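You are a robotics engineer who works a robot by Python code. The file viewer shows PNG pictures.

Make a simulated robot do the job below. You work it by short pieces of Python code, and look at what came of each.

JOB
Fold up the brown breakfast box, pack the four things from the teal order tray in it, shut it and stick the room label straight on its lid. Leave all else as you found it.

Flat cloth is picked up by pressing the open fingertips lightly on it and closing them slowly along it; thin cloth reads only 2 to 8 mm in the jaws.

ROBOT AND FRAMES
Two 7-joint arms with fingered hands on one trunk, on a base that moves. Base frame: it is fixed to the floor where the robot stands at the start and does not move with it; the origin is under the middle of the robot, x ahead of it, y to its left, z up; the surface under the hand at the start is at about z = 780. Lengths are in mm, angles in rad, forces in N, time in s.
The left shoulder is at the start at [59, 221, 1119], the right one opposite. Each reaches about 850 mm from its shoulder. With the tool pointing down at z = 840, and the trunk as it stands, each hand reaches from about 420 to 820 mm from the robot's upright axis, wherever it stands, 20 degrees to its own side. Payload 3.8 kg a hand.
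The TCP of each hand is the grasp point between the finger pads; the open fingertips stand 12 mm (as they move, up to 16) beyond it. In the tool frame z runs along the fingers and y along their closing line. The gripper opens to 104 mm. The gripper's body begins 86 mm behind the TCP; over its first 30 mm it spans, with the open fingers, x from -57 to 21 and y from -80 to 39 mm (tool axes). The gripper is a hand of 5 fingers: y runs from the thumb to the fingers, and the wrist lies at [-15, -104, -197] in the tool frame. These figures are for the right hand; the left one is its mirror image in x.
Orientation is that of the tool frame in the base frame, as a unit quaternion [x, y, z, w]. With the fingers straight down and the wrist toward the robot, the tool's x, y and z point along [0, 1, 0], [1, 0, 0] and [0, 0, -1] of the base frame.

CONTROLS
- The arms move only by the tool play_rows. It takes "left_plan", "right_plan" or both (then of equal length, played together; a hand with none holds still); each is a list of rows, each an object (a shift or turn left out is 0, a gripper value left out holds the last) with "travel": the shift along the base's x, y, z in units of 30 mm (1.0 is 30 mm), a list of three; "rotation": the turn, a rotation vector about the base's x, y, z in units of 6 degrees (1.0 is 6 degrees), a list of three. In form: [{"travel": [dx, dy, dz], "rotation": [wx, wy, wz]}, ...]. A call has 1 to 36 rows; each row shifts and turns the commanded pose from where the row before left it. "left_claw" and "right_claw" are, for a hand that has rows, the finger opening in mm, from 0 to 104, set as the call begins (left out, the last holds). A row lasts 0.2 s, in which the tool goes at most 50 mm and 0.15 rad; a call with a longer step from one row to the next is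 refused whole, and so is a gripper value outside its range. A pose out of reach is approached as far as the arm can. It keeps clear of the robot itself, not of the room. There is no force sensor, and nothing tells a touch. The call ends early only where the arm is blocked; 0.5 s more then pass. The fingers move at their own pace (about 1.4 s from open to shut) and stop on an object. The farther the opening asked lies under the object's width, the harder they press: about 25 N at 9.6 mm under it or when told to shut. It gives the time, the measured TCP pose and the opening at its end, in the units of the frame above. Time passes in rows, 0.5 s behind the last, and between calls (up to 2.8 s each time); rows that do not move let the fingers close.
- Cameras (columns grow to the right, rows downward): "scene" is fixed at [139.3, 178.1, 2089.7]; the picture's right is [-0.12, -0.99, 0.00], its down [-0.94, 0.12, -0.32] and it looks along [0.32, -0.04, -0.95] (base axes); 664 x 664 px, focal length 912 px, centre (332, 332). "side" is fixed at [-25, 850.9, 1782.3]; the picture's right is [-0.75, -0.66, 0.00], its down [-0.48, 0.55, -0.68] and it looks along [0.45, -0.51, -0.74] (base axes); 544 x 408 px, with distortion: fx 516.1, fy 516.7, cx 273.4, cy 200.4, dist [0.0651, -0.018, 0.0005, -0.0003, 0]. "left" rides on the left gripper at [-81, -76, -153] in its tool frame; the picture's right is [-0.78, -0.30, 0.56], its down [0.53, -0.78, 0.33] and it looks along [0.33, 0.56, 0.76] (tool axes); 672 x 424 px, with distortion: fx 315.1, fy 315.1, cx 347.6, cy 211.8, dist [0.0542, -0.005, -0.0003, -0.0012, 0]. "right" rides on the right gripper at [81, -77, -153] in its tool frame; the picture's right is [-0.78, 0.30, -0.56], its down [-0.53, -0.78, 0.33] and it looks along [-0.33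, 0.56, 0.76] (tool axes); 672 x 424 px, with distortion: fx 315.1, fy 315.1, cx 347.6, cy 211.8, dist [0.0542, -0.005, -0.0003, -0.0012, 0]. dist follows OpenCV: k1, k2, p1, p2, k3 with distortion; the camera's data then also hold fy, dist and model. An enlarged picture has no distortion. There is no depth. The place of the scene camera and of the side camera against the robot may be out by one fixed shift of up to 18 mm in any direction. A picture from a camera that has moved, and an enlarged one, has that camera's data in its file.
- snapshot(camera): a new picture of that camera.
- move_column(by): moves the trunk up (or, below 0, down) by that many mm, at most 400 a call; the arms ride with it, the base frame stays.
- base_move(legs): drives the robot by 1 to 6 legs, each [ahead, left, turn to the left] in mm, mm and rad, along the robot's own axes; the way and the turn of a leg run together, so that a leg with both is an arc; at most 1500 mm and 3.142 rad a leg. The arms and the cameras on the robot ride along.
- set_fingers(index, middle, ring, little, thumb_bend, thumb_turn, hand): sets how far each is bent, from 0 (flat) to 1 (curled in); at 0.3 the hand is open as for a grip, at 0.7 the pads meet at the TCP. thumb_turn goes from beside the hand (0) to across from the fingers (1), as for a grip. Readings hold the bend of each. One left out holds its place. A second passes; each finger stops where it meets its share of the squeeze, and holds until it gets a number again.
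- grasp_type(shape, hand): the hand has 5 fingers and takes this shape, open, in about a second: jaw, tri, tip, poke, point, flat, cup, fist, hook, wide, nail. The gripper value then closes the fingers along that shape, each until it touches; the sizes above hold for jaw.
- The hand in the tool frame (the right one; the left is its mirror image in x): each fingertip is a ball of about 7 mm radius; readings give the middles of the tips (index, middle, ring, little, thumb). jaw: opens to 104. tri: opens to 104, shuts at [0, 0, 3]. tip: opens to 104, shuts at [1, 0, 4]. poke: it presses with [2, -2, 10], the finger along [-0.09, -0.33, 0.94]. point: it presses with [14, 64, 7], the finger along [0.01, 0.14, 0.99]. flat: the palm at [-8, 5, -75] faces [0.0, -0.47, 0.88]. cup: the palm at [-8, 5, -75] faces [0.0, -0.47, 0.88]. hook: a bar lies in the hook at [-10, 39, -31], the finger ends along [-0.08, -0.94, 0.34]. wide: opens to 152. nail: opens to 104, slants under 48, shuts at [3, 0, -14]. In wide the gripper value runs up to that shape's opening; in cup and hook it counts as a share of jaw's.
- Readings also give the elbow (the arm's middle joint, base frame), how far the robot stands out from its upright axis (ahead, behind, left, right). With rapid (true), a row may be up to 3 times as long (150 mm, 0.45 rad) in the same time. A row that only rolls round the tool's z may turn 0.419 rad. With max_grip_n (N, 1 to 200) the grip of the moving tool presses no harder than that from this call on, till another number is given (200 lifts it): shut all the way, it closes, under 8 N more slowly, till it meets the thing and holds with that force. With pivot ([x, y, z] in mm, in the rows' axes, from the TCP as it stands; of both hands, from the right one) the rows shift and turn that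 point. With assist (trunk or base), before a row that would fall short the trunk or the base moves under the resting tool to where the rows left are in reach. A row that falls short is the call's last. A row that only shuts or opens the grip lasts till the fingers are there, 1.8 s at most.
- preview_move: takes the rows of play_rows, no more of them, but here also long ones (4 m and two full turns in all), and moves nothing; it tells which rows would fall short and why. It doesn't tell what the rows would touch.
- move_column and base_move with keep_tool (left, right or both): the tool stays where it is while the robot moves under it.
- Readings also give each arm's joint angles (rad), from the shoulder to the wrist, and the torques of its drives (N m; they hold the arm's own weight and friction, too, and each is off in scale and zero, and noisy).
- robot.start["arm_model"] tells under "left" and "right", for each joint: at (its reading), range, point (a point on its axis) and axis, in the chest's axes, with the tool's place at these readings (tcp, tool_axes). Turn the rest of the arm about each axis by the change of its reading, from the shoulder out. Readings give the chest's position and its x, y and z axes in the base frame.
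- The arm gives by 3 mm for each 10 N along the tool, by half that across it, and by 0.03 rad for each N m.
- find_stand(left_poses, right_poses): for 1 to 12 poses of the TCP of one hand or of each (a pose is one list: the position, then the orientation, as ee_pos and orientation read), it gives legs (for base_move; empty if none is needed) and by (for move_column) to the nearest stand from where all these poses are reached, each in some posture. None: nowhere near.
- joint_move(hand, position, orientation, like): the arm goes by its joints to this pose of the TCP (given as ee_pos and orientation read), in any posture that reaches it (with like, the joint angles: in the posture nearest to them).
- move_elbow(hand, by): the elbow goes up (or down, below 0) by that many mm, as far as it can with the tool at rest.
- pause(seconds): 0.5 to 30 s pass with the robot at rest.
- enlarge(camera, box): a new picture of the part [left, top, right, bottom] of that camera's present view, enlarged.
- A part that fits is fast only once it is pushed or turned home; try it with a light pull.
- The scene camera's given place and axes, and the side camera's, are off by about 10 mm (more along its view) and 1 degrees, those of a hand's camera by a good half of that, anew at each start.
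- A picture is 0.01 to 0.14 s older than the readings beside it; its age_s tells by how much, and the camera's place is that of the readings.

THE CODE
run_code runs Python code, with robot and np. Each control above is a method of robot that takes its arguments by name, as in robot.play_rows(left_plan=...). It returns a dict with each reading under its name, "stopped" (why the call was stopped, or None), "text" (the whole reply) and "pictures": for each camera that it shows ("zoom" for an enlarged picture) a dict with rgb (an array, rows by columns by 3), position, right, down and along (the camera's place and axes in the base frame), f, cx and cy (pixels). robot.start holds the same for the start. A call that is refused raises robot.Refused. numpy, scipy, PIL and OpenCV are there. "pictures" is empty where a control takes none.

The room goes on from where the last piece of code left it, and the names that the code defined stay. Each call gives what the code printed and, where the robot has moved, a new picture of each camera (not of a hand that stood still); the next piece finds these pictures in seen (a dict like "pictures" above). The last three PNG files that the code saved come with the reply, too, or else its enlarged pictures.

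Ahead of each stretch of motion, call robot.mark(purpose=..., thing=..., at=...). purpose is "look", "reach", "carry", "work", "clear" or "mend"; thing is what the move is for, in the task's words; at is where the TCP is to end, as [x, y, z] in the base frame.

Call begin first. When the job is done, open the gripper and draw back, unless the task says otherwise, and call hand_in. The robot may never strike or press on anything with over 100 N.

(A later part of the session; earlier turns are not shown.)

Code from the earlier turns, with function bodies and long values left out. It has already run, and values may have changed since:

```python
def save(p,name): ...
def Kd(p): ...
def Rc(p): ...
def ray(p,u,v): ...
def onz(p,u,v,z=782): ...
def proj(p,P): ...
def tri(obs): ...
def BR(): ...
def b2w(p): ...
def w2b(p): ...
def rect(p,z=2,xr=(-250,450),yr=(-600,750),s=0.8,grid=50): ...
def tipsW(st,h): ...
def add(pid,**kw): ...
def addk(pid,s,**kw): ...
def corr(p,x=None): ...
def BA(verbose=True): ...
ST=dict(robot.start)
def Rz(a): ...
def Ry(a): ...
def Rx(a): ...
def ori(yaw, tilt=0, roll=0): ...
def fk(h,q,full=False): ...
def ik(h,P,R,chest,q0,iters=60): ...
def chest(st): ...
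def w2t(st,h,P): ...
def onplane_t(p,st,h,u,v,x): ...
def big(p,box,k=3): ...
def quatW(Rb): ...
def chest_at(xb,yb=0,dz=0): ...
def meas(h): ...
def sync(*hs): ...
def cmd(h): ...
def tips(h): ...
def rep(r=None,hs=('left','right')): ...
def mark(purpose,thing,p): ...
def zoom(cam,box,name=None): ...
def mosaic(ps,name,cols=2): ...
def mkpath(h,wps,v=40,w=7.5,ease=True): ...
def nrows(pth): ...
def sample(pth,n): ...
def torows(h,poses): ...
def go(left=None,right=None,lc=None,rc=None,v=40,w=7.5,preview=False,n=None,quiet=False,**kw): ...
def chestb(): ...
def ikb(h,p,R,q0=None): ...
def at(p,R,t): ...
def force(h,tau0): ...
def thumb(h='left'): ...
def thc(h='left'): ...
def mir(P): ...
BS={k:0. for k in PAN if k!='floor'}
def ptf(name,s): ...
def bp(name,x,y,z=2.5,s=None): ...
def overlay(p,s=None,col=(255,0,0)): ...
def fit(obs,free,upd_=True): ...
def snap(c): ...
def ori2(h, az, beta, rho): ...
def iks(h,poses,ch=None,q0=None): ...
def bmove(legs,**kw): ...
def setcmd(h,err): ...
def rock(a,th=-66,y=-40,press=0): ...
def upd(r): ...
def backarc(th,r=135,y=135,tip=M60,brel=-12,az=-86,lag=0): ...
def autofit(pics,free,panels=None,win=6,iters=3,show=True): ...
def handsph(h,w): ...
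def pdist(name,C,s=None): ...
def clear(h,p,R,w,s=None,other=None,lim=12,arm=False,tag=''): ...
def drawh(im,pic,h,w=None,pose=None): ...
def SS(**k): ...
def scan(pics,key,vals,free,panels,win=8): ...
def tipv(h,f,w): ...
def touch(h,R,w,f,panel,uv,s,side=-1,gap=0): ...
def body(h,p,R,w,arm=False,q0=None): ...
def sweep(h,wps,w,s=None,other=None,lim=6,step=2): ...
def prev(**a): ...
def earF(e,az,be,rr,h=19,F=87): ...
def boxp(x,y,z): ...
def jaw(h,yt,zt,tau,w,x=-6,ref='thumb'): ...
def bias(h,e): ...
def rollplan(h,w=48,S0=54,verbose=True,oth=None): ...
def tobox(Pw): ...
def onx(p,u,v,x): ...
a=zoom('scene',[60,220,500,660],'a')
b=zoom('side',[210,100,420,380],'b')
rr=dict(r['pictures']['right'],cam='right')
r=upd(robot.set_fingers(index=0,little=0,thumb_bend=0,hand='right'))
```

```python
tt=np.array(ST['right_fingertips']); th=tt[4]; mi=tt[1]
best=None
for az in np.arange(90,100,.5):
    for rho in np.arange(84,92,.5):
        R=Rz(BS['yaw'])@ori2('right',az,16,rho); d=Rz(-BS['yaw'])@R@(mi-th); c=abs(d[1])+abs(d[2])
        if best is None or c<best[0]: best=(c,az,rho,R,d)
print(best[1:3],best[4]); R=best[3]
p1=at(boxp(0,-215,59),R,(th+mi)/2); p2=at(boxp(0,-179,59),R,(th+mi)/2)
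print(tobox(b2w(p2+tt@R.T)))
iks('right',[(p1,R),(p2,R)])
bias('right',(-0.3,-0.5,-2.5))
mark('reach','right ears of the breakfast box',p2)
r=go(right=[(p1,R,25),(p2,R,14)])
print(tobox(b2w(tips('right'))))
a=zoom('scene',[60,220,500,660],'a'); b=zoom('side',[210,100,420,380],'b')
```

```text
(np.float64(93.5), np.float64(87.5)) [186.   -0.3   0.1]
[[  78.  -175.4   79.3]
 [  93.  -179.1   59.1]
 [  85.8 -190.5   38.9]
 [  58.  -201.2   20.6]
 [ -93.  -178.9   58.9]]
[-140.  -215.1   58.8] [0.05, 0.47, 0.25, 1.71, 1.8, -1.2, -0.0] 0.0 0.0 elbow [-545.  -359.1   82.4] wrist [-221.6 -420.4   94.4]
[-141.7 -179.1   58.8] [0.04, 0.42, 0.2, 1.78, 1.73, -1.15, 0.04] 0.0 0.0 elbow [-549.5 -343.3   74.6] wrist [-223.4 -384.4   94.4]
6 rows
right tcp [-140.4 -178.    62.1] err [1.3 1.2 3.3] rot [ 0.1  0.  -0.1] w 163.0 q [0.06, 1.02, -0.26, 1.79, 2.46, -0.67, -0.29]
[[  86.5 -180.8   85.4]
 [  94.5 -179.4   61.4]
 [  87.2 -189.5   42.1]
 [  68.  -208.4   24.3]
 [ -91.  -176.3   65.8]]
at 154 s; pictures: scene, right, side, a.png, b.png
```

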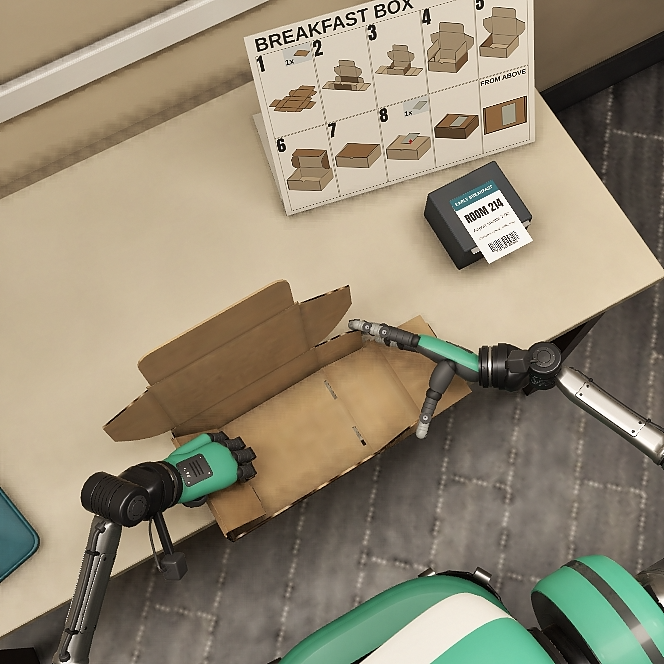

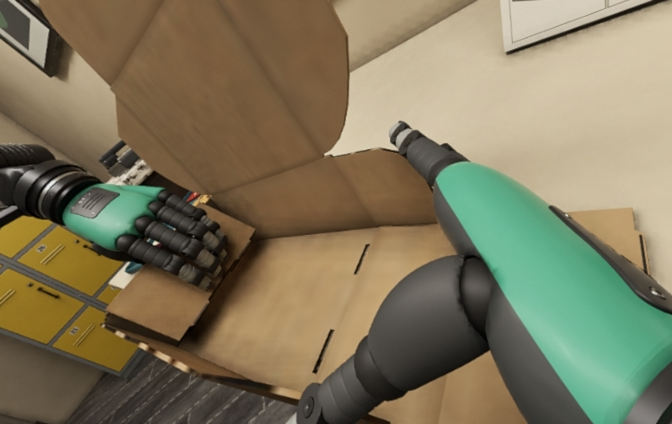

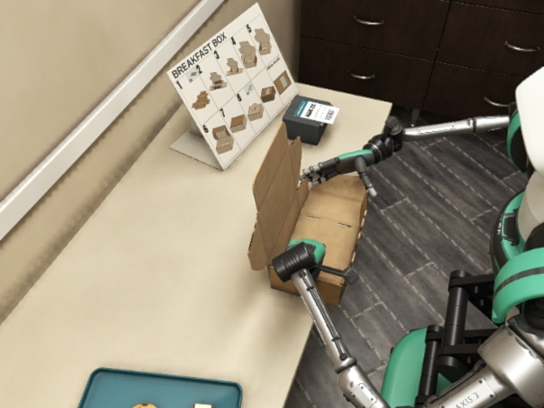

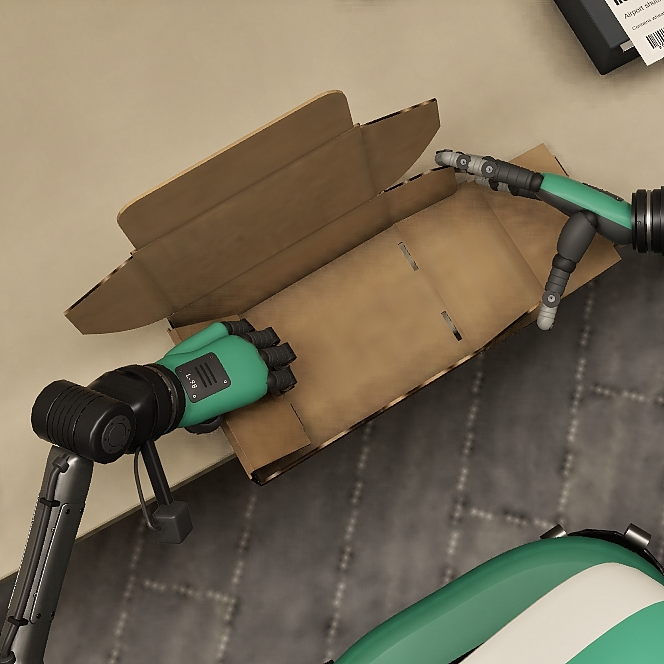

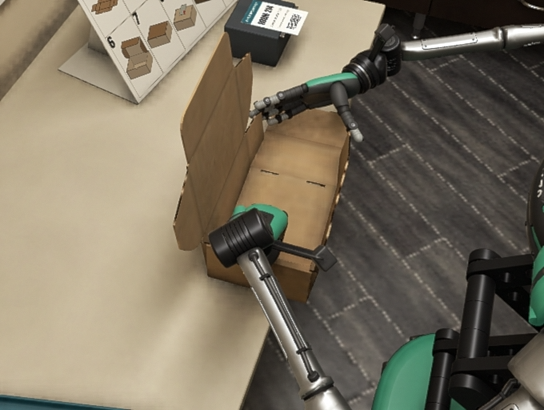

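```python
c=zoom('scene',[330,310,470,450],'c'); d=zoom('side',[290,140,400,230],'d'); e=zoom('right',[180,270,420,424],'e'); rr=snap('right')
autofit([a,b,rr],['x','y','yaw','F','B','lid','eFR','eBR'],['F','tuck','eFR','eBR','wR','wL','IR'],5,4)
print(tobox(b2w(tips('right'))))
```

```text
{'x': -135.1, 'y': -9.3, 'yaw': 2.6, 'F': 83.7, 'B': 82.5, 'lid': -1.7, 'eFR': 3.6, 'eBR': 4.7} n [72, 62, 21] med 0.6
[[  86.6 -183.6   85.4]
 [  94.6 -182.2   61.4]
 [  87.3 -192.3   42.1]
 [  68.2 -211.3   24.3]
 [ -90.9 -179.7   65.8]]
at 154 s; pictures: c.png, d.png, e.png
```

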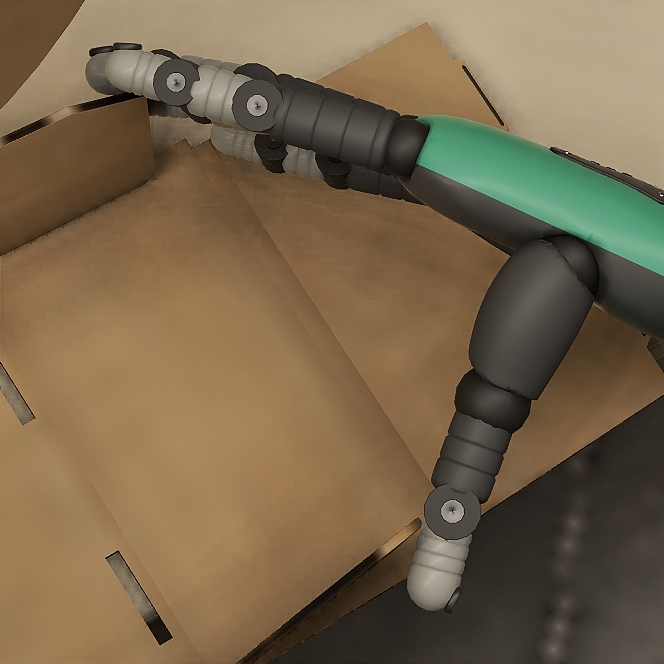

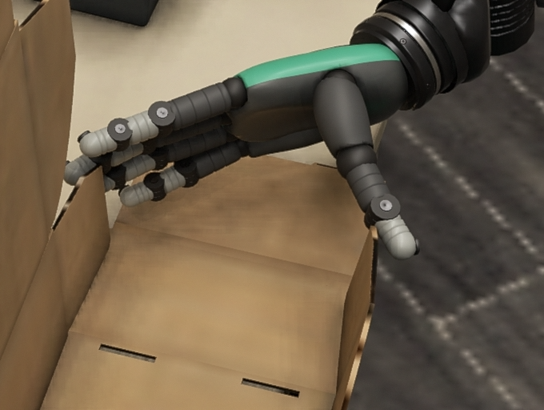

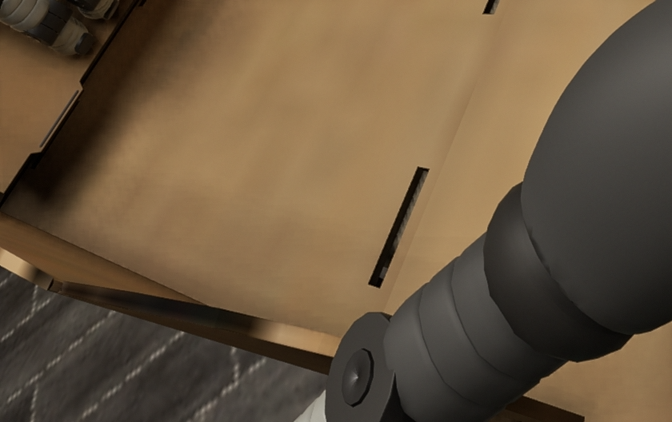

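```python
p,R=cmd('right'); p3=p+Rz(BS['yaw'])@np.array([-1.5,4,-5.5])
mark('work','right ears of the breakfast box',p3)
go(right=[(p3,None,6)])
r=upd(robot.set_fingers(middle=0.3,thumb_bend=0.5,hand='right')); print(r['right_bend'],r['stopped']); print(tobox(b2w(tips('right'))))
a=zoom('scene',[60,220,500,660],'a'); b=zoom('side',[210,100,420,380],'b'); rr=snap('right')
scan([a,b,rr],'eFR',[30,40,50],['x','y','yaw','F','B','lid','eFR'],['F','tuck','eFR','wR','wL','IR'],5)
scan([a,b,rr],'eBR',[20,30,40,50],['eBR'],['eBR'],5)
mosaic([overlay(a),overlay(rr)],'o')
```

```text
2 rows
right tcp [-142.2 -174.9   55.2] err [1.2 0.3 1.9] rot [-0.1  0.1 -0.1] w 161.8 q [0.06, 1.01, -0.26, 1.79, 2.45, -0.66, -0.3]
[0.0, 0.14, 0.0, 0.0, 0.32, 0.98] None
[[  84.6 -179.8   79.4]
 [  69.5 -161.3   48.3]
 [  85.  -187.8   34.3]
 [  67.1 -208.4   16.5]
 [ -67.  -161.9   64.8]]
{'x': -136.5, 'y': -6.2, 'yaw': 4.5, 'F': 88.0, 'B': 86.9, 'lid': -4.7, 'eFR': 29.5} n [28, 20, 13] med 0.6
{'eBR': 27.6} n [1, 4, 5] med 0.4
at 156 s; pictures: scene, right, side, a.png, b.png, o.png
```

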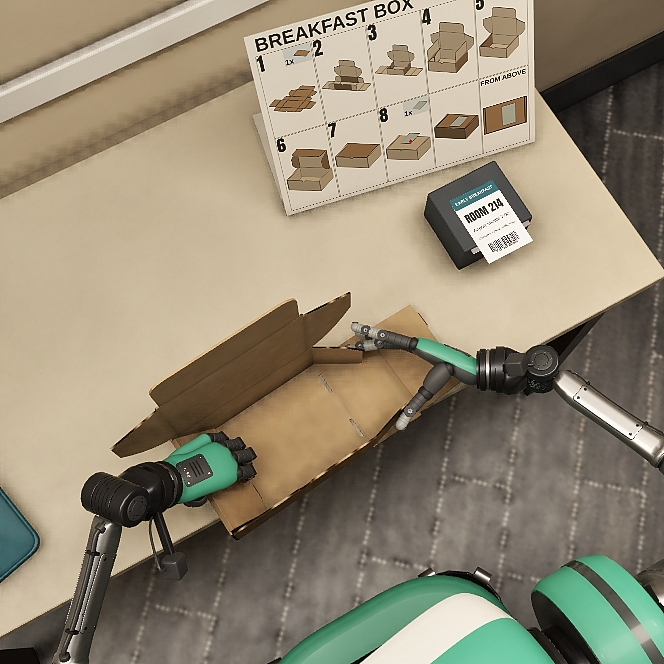

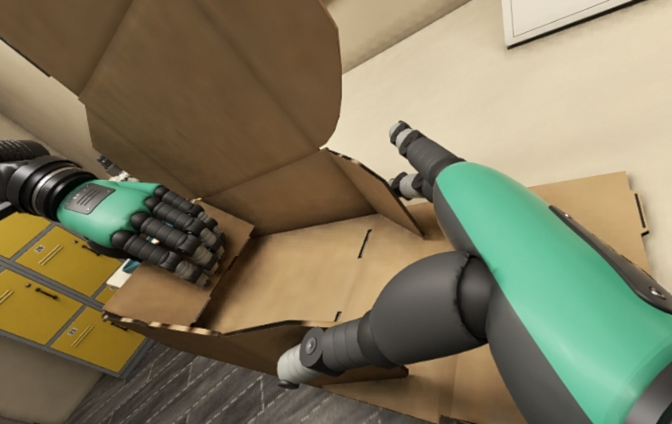

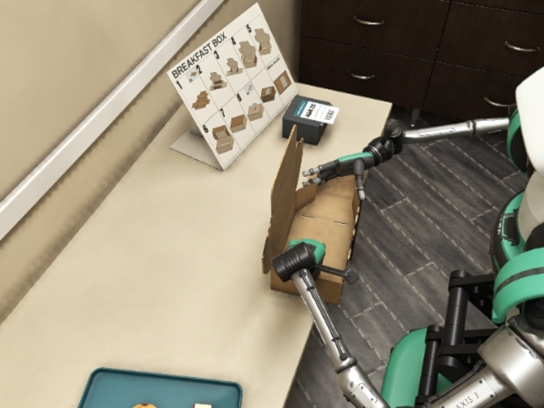

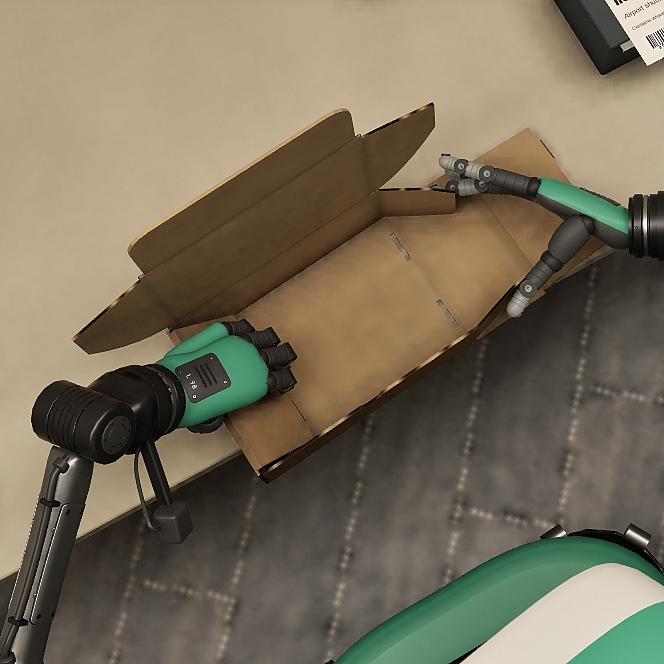

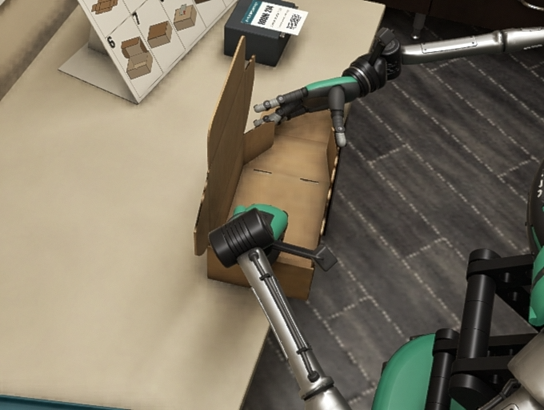

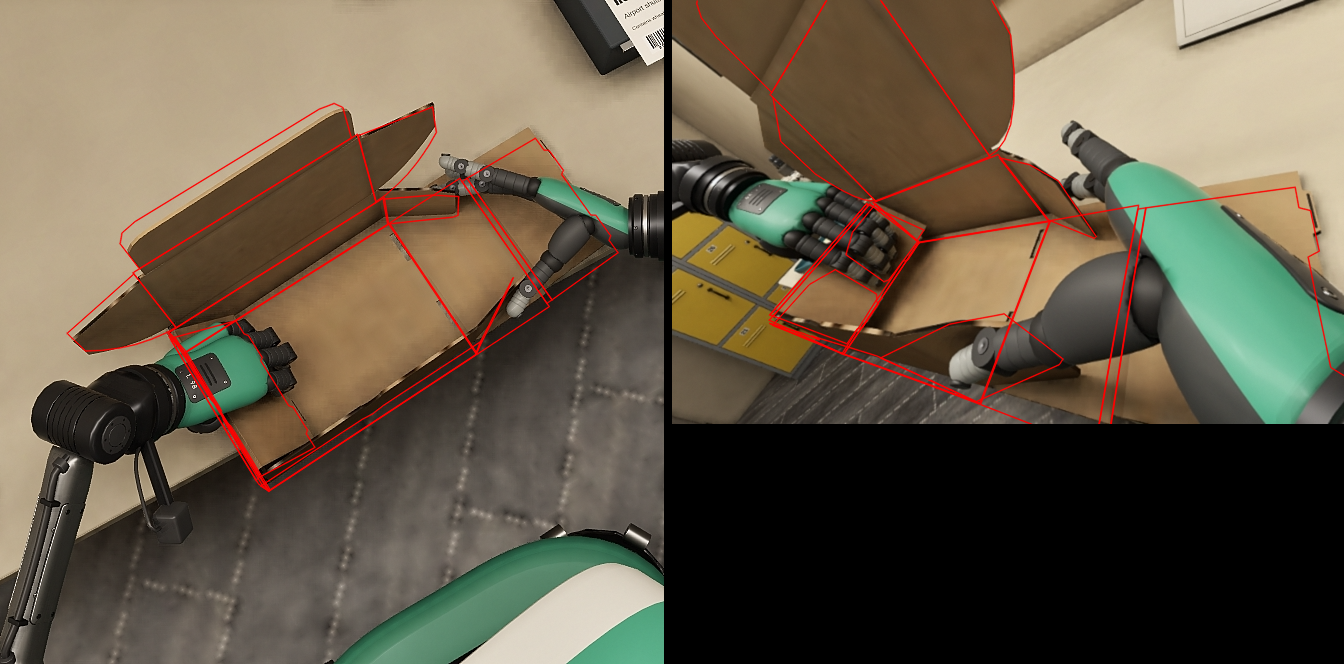

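```python
r=upd(robot.pause(seconds=0.5)); print(r['right_bend'])
a=zoom('scene',[60,220,500,660],'a'); b=zoom('side',[210,100,420,380]); rr=snap('right'); ll=snap('left')
BS.update(F=90,B=90,x=-133,y=-7,yaw=4)
scan([a,b,rr],'yaw',[2,4,6],['x','y','yaw','F','B','lid'],['F','tuck','wR','wL','IR'],8)
autofit([a,b,rr],['x','y','yaw','F','B','lid'],['F','tuck','wR','wL','IR'],4)
scan([a,b,rr],'eBR',[20,30,40,50],['eBR'],['eBR'],5);scan([a,b,rr],'eFR',[10,20,30,40,50],['eFR'],['eFR'],5)
print(tobox(b2w(tips('right')))); print(tobox(b2w(tips('left'))))
mosaic([overlay(a),overlay(rr),overlay(b),overlay(ll)],'o')
```

```text
[0.0, 0.16, 0.0, 0.01, 0.32, 0.98]
{'x': -128.9, 'y': -9.3, 'yaw': 5.8, 'F': 84.1, 'B': 91.1, 'lid': -2.7} n [64, 46, 16] med 0.68
{'x': -128.9, 'y': -9.4, 'yaw': 5.8, 'F': 84.0, 'B': 91.0, 'lid': -2.5} n [64, 43, 10] med 0.64
{'eBR': 34.8} n [4, 5, 7] med 0.82
{'eFR': 18.5} n [6, 6, 1] med 0.53
[[  68.3 -183.7   79.4]
 [  51.9 -163.2   46.8]
 [  68.3 -191.6   34.3]
 [  48.5 -210.9   18.8]
 [ -82.  -157.2   64.8]]
[[-15.   63.4  40.8]
 [  1.3  61.8  42.3]
 [ 18.3  60.9  45.3]
 [ 33.3  58.9  57.2]
 [ -5.6 126.1  41.2]]
at 157 s; pictures: scene, side, a.png, o.png
```

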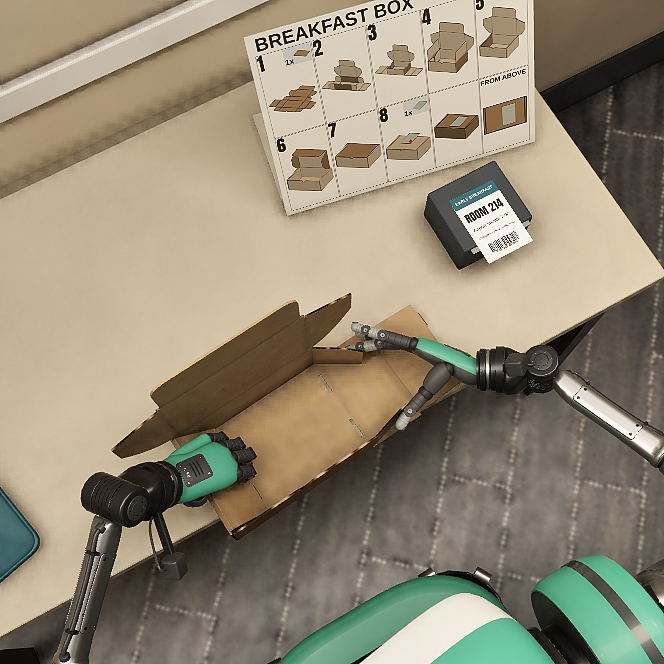

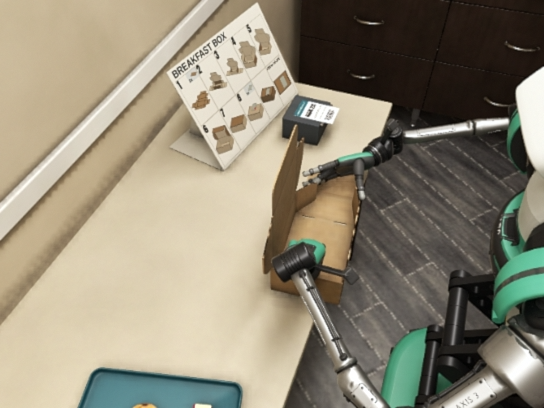

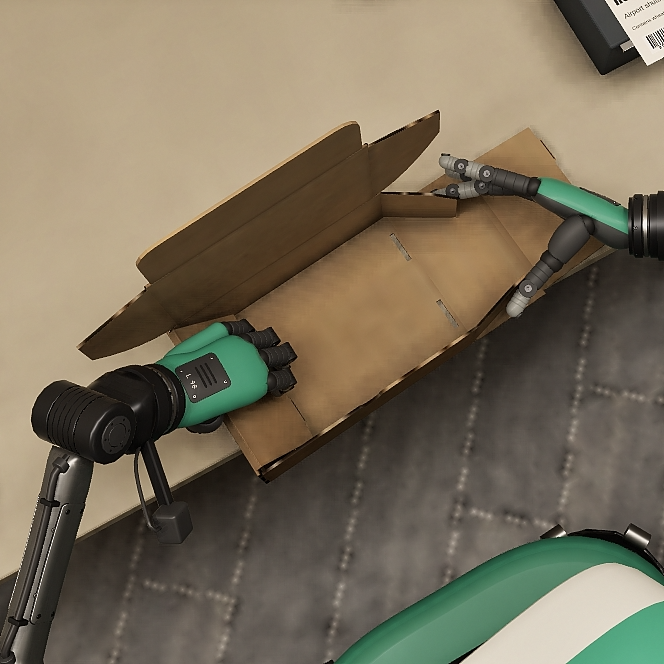

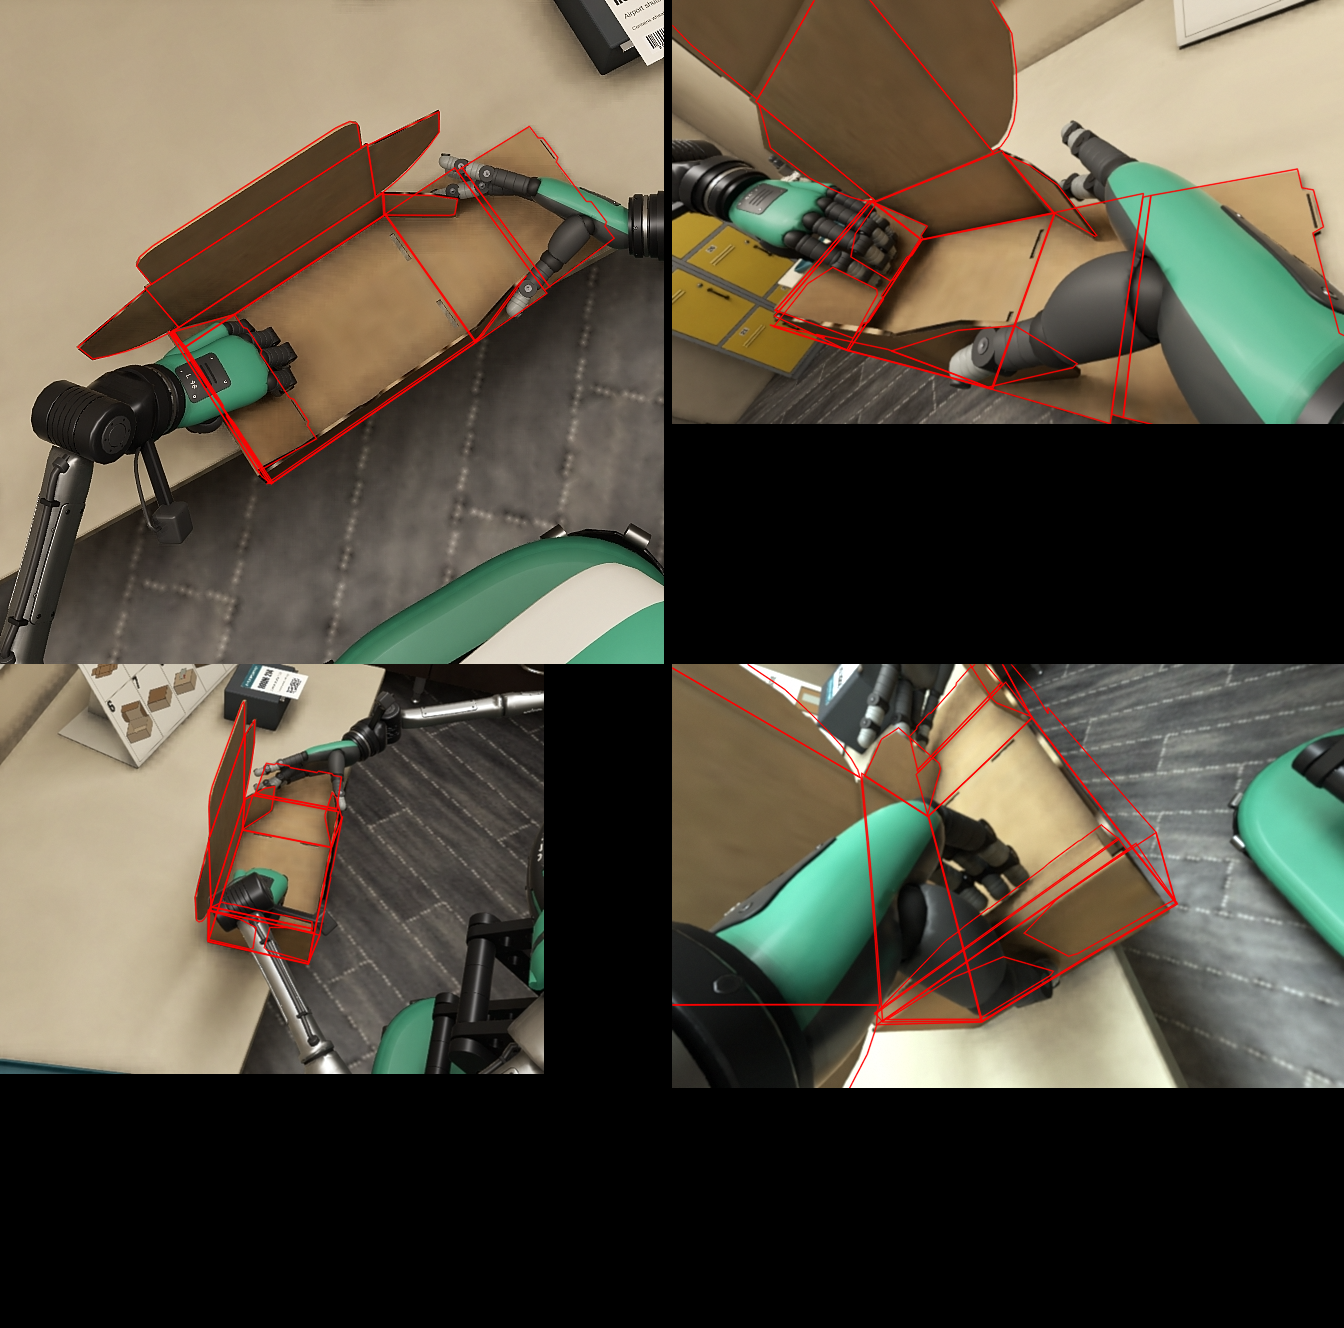

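```python
BS.update(F=91)
autofit([a,b,rr,ll],['F'],['F'],3)
c=zoom('left',[330,90,560,290],'c'); d=zoom('scene',[170,440,300,570],'d'); e=zoom('right',[80,170,320,370],'e')
mosaic([c,overlay(c),e,overlay(e)],'o')
```

```text
{'F': 91.1} n [9, 7, 12, 2] med 0.8
at 157 s; pictures: d.png, e.png, o.png
```

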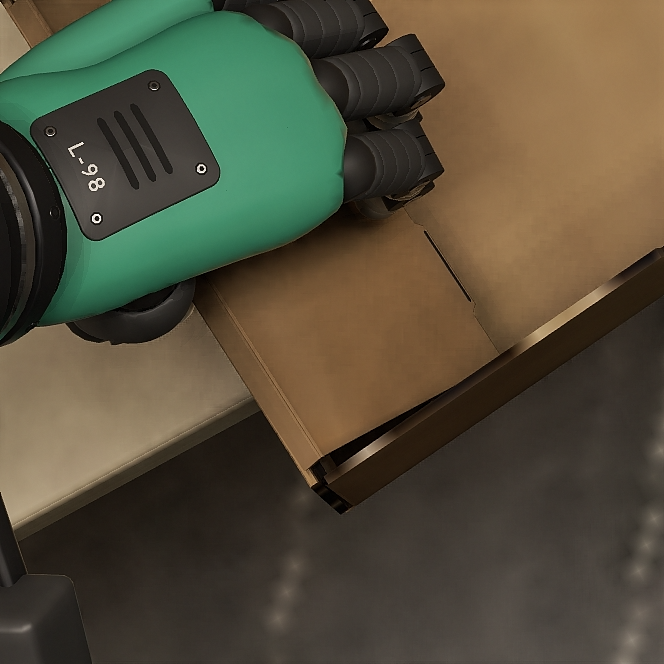

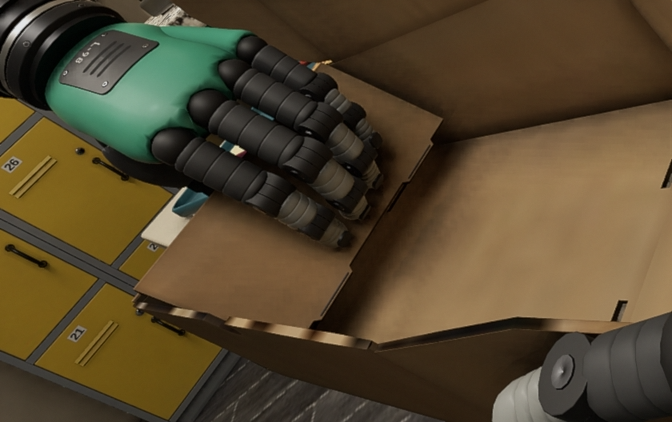

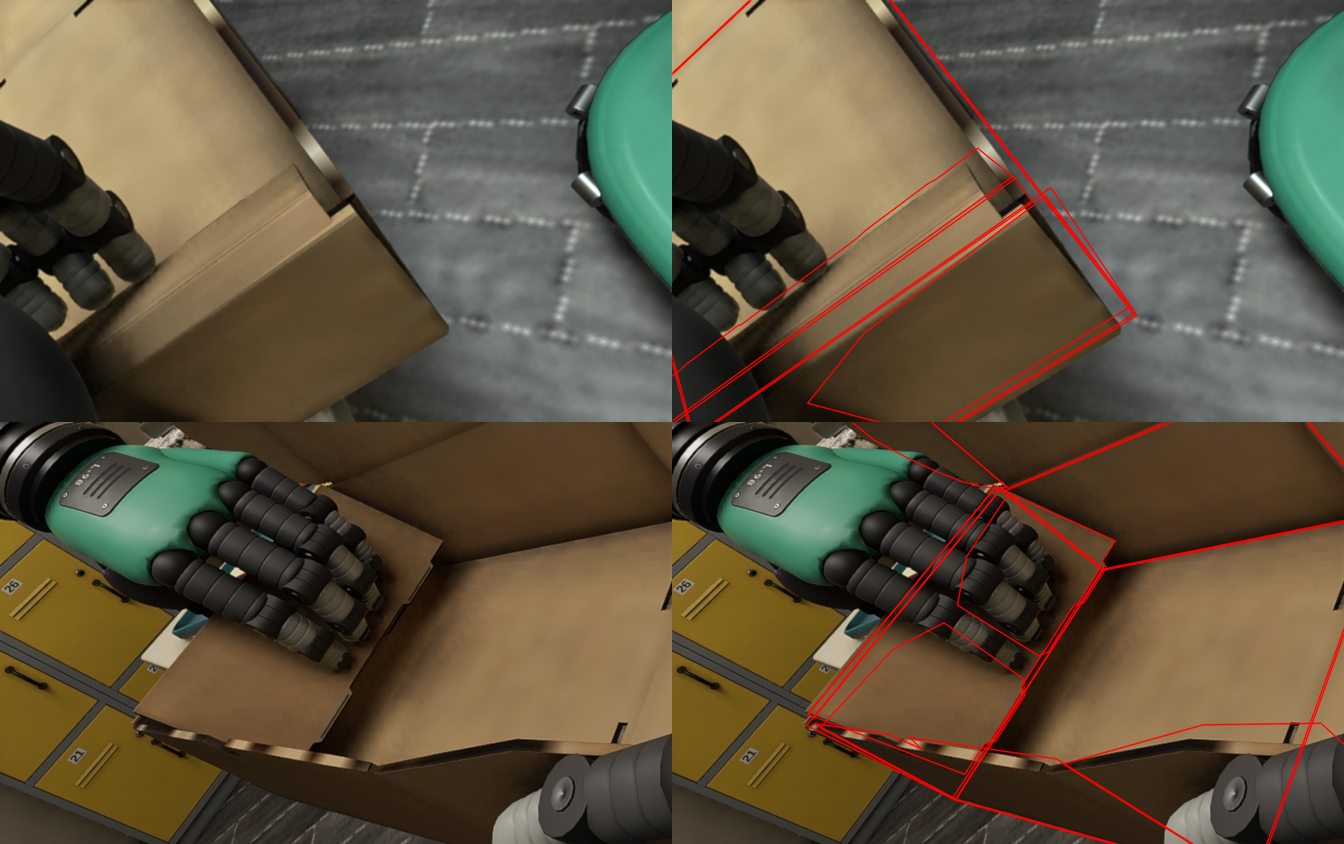

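```python
print(tobox(b2w(meas('left')[0])),tobox(b2w(cmd('left')[0])))
Rl=ori(-90+5.3,1)
p1=boxp(-8,104,41); p2=boxp(-8,114.5,37)
for pp,w_,ph in ((p1,28,158),(p2,9,180)): clear('left',pp,Rl,w_,SS(spL=ph-90,IL=90),lim=6)
mark('work','left inner flap of the breakfast box',p2)
r=go(left=[(p1,Rl,5)],lc=28)
print(tobox(b2w(tips('left'))))
a=zoom('scene',[60,220,500,660],'a')
```

```text
[-8.  93.9 44.5] [-9.1 94.4 45.2]
 left [-147.4   93.3   41. ] ['eFL:thumbtip 1', 'SL:thumbtip -1', 'IL:indextip 0']
 left [-148.5  103.7   37. ] ['eFL:thumbtip 2', 'eBL:middletip 6', 'SL:thumbtip -0', 'IL:indextip 1']
4 rows
left tcp [-148.4   92.4   40.7] err [-1.  -0.9 -0.3] rot [ 0.  -0.1 -0.1] w 18.5 q [0.83, 0.75, -0.76, 1.86, 1.42, -1.3, -0.72]
[[-15.1  87.4  36.6]
 [  1.7  87.7  37.4]
 [ 19.4  90.2  40.7]
 [ 33.6  89.6  52. ]
 [ -8.8 119.1  39. ]]
at 159 s; pictures: scene, right, left, side, a.png
```

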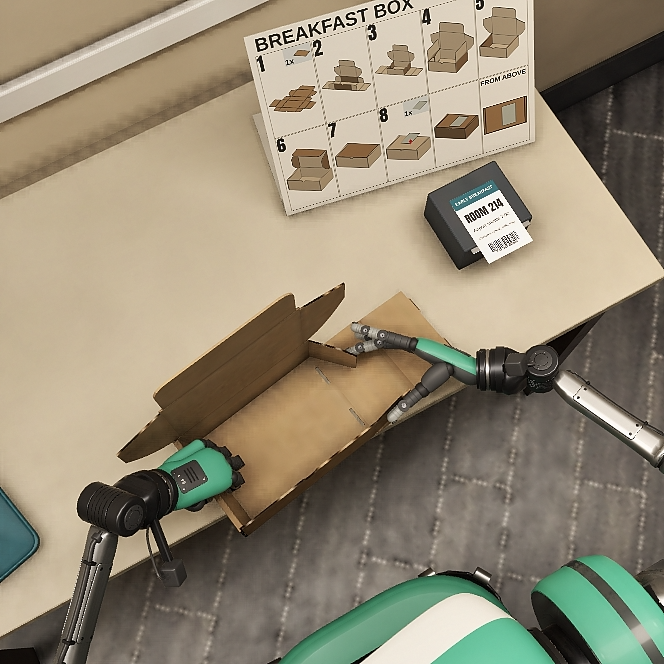

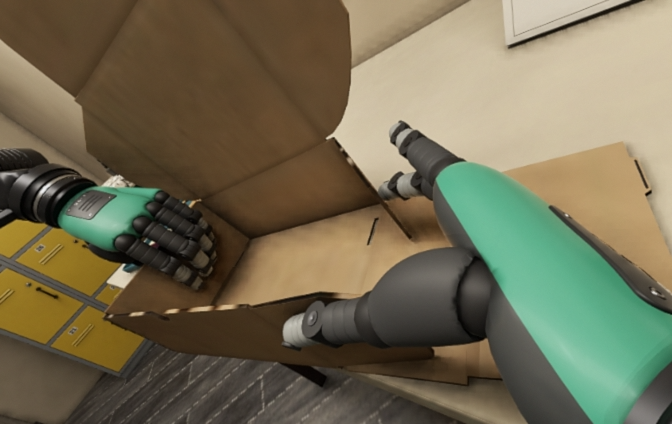

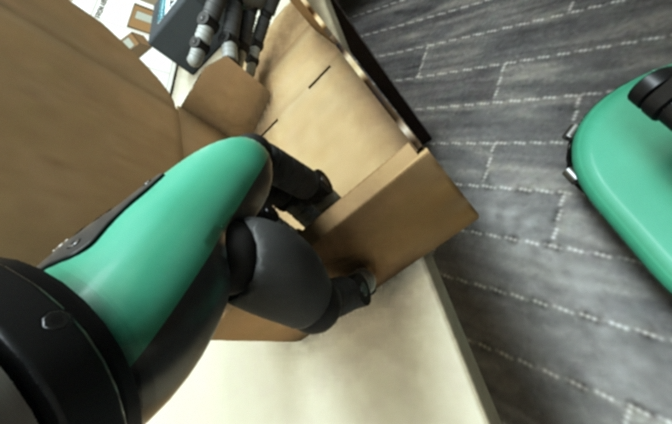

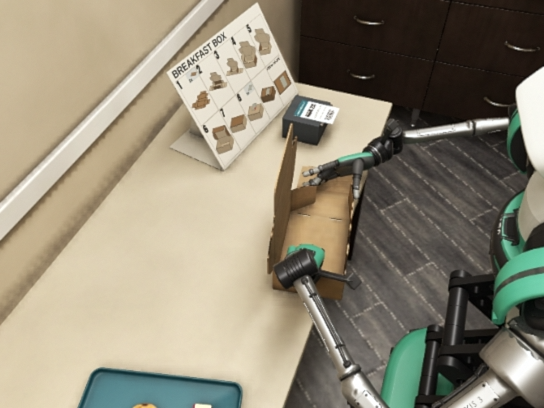

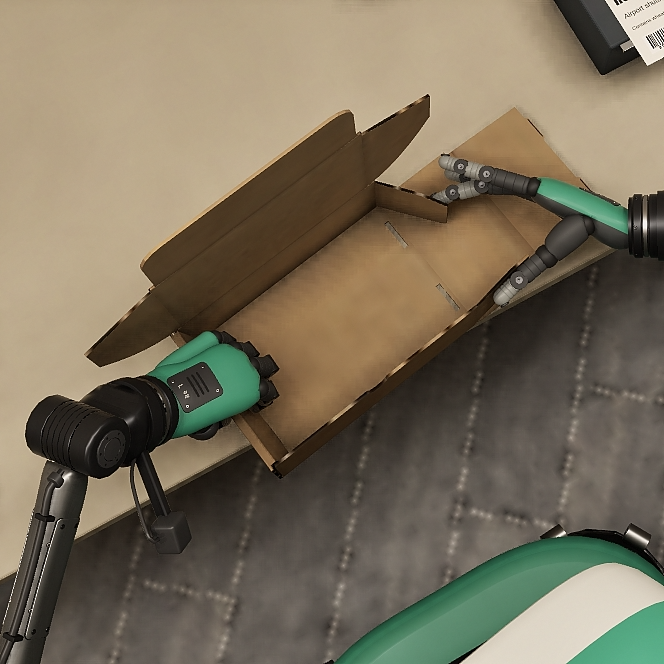

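```python
print(ST['right_bend'],ST['left_bend'])
b=zoom('side',[210,100,420,380]); rr=snap('right'); ll=snap('left')
BS.update(x=-120,y=-12,yaw=11,F=92,B=91,spL=85,IL=88)
scan([a,b,rr],'yaw',[8,10,12],['x','y','yaw','F','B','lid'],['F','tuck','wR','wL','IR'],8)
autofit([a,b,rr],['x','y','yaw','F','B','lid'],['F','tuck','wR','wL','IR'],4)
scan([a,b,rr],'eBR',[40,50,60],['eBR'],['eBR'],5);scan([a,b,rr],'eFR',[0,10,20,30],['eFR'],['eFR'],5)
print(tobox(b2w(tips('right')))); print(tobox(b2w(tips('left'))))
e=zoom('right',[80,170,320,370],'e'); f=zoom('right',[250,260,510,424],'f')
mosaic([overlay(a),overlay(rr),overlay(b),overlay(ll)],'o')
```

```text
[0.0, 0.18, 0.0, 0.01, 0.32, 0.95] [0.64, 0.63, 0.67, 0.67, 0.63, 1.0]
{'x': -123.4, 'y': -15.3, 'yaw': 9.9, 'F': 92.1, 'B': 91.4, 'lid': -2.8} n [60, 53, 24] med 0.84
{'x': -123.8, 'y': -15.3, 'yaw': 9.9, 'F': 92.0, 'B': 91.1, 'lid': -2.5} n [54, 54, 16] med 0.65
{'eBR': 56.4} n [3, 4, 7] med 0.69
{'eFR': 7.4} n [4, 5, 3] med 0.55
[[  51.  -180.8   79.1]
 [  32.2 -156.1   49.4]
 [  49.2 -188.4   34.8]
 [  29.2 -206.6   18.5]
 [ -80.9 -141.6   66.5]]
[[-12.8  95.   36.6]
 [  4.   94.1  37.4]
 [ 21.8  95.3  40.7]
 [ 36.   93.7  52. ]
 [ -4.3 126.1  39. ]]
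at 159 s; pictures: e.png, f.png, o.png
```

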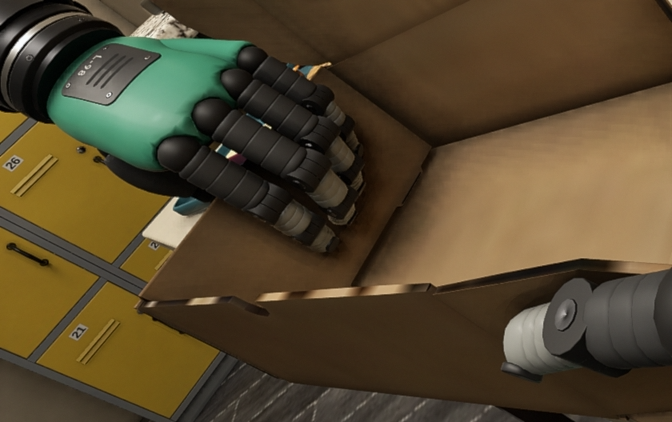

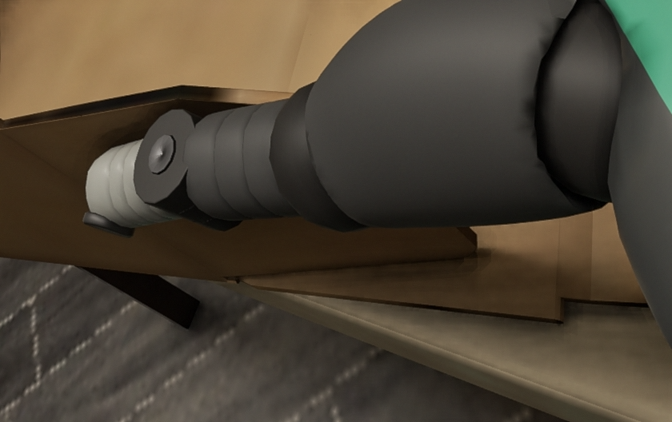

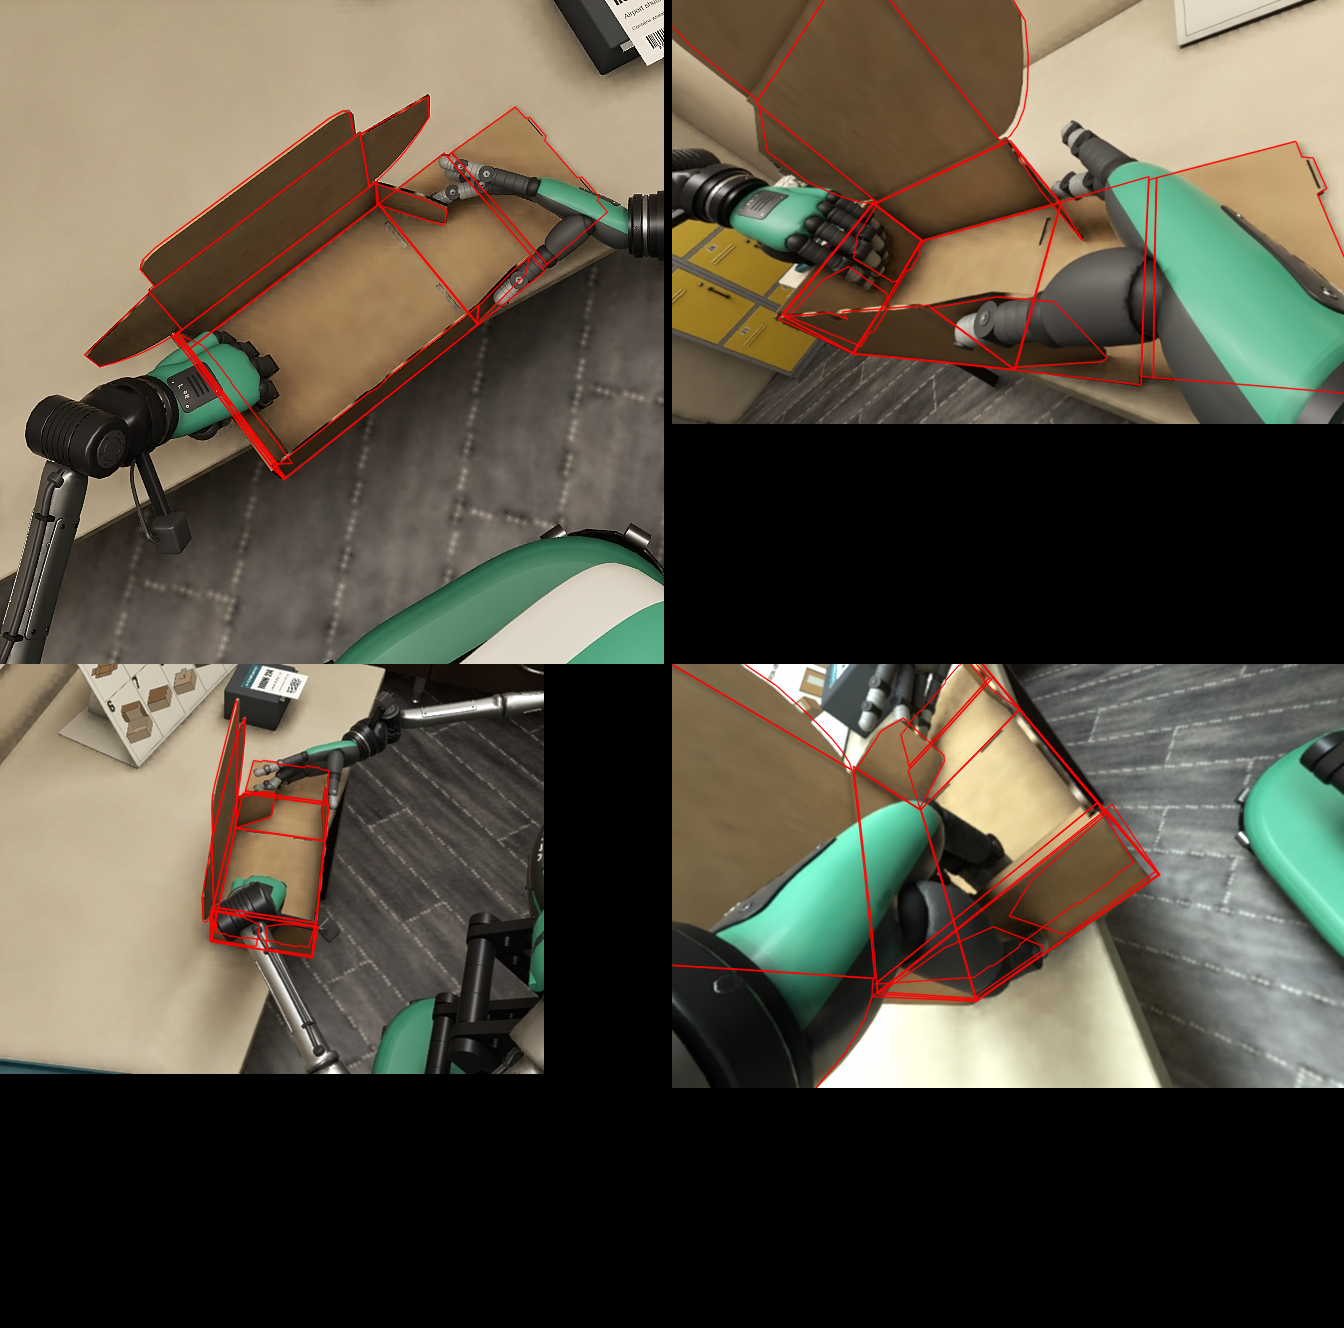

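```python
Rl=ori(-90+9,1); p2=boxp(-5,114.5,35)
print(tobox(b2w(meas('left')[0])))
mark('work','left inner flap of the breakfast box',p2)
r=go(left=[(p2,Rl,4)],lc=0,n=3)
print(ST['left_bend'],ST['left_fingertips'])
a=zoom('scene',[60,220,500,660],'a'); e=zoom('right',[140,200,300,320],'e')
```

```text
[ -5.7 110.3  40.7]
3 rows
left tcp [-148.7   94.8   36.1] err [-0.2 -1.8  1.1] rot [-0.4 -0.2 -0.2] w 10.8 q [0.81, 0.77, -0.75, 1.89, 1.39, -1.26, -0.66]
[0.68, 0.68, 0.68, 0.69, 0.67, 1.0] [[-6.2, 10.7, 2.3], [10.0, 10.8, 2.3], [27.6, 9.7, -1.2], [42.3, 11.8, -12.2], [-0.2, -6.5, 1.0]]
at 160 s; pictures: scene, right, left, side, a.png, e.png
```

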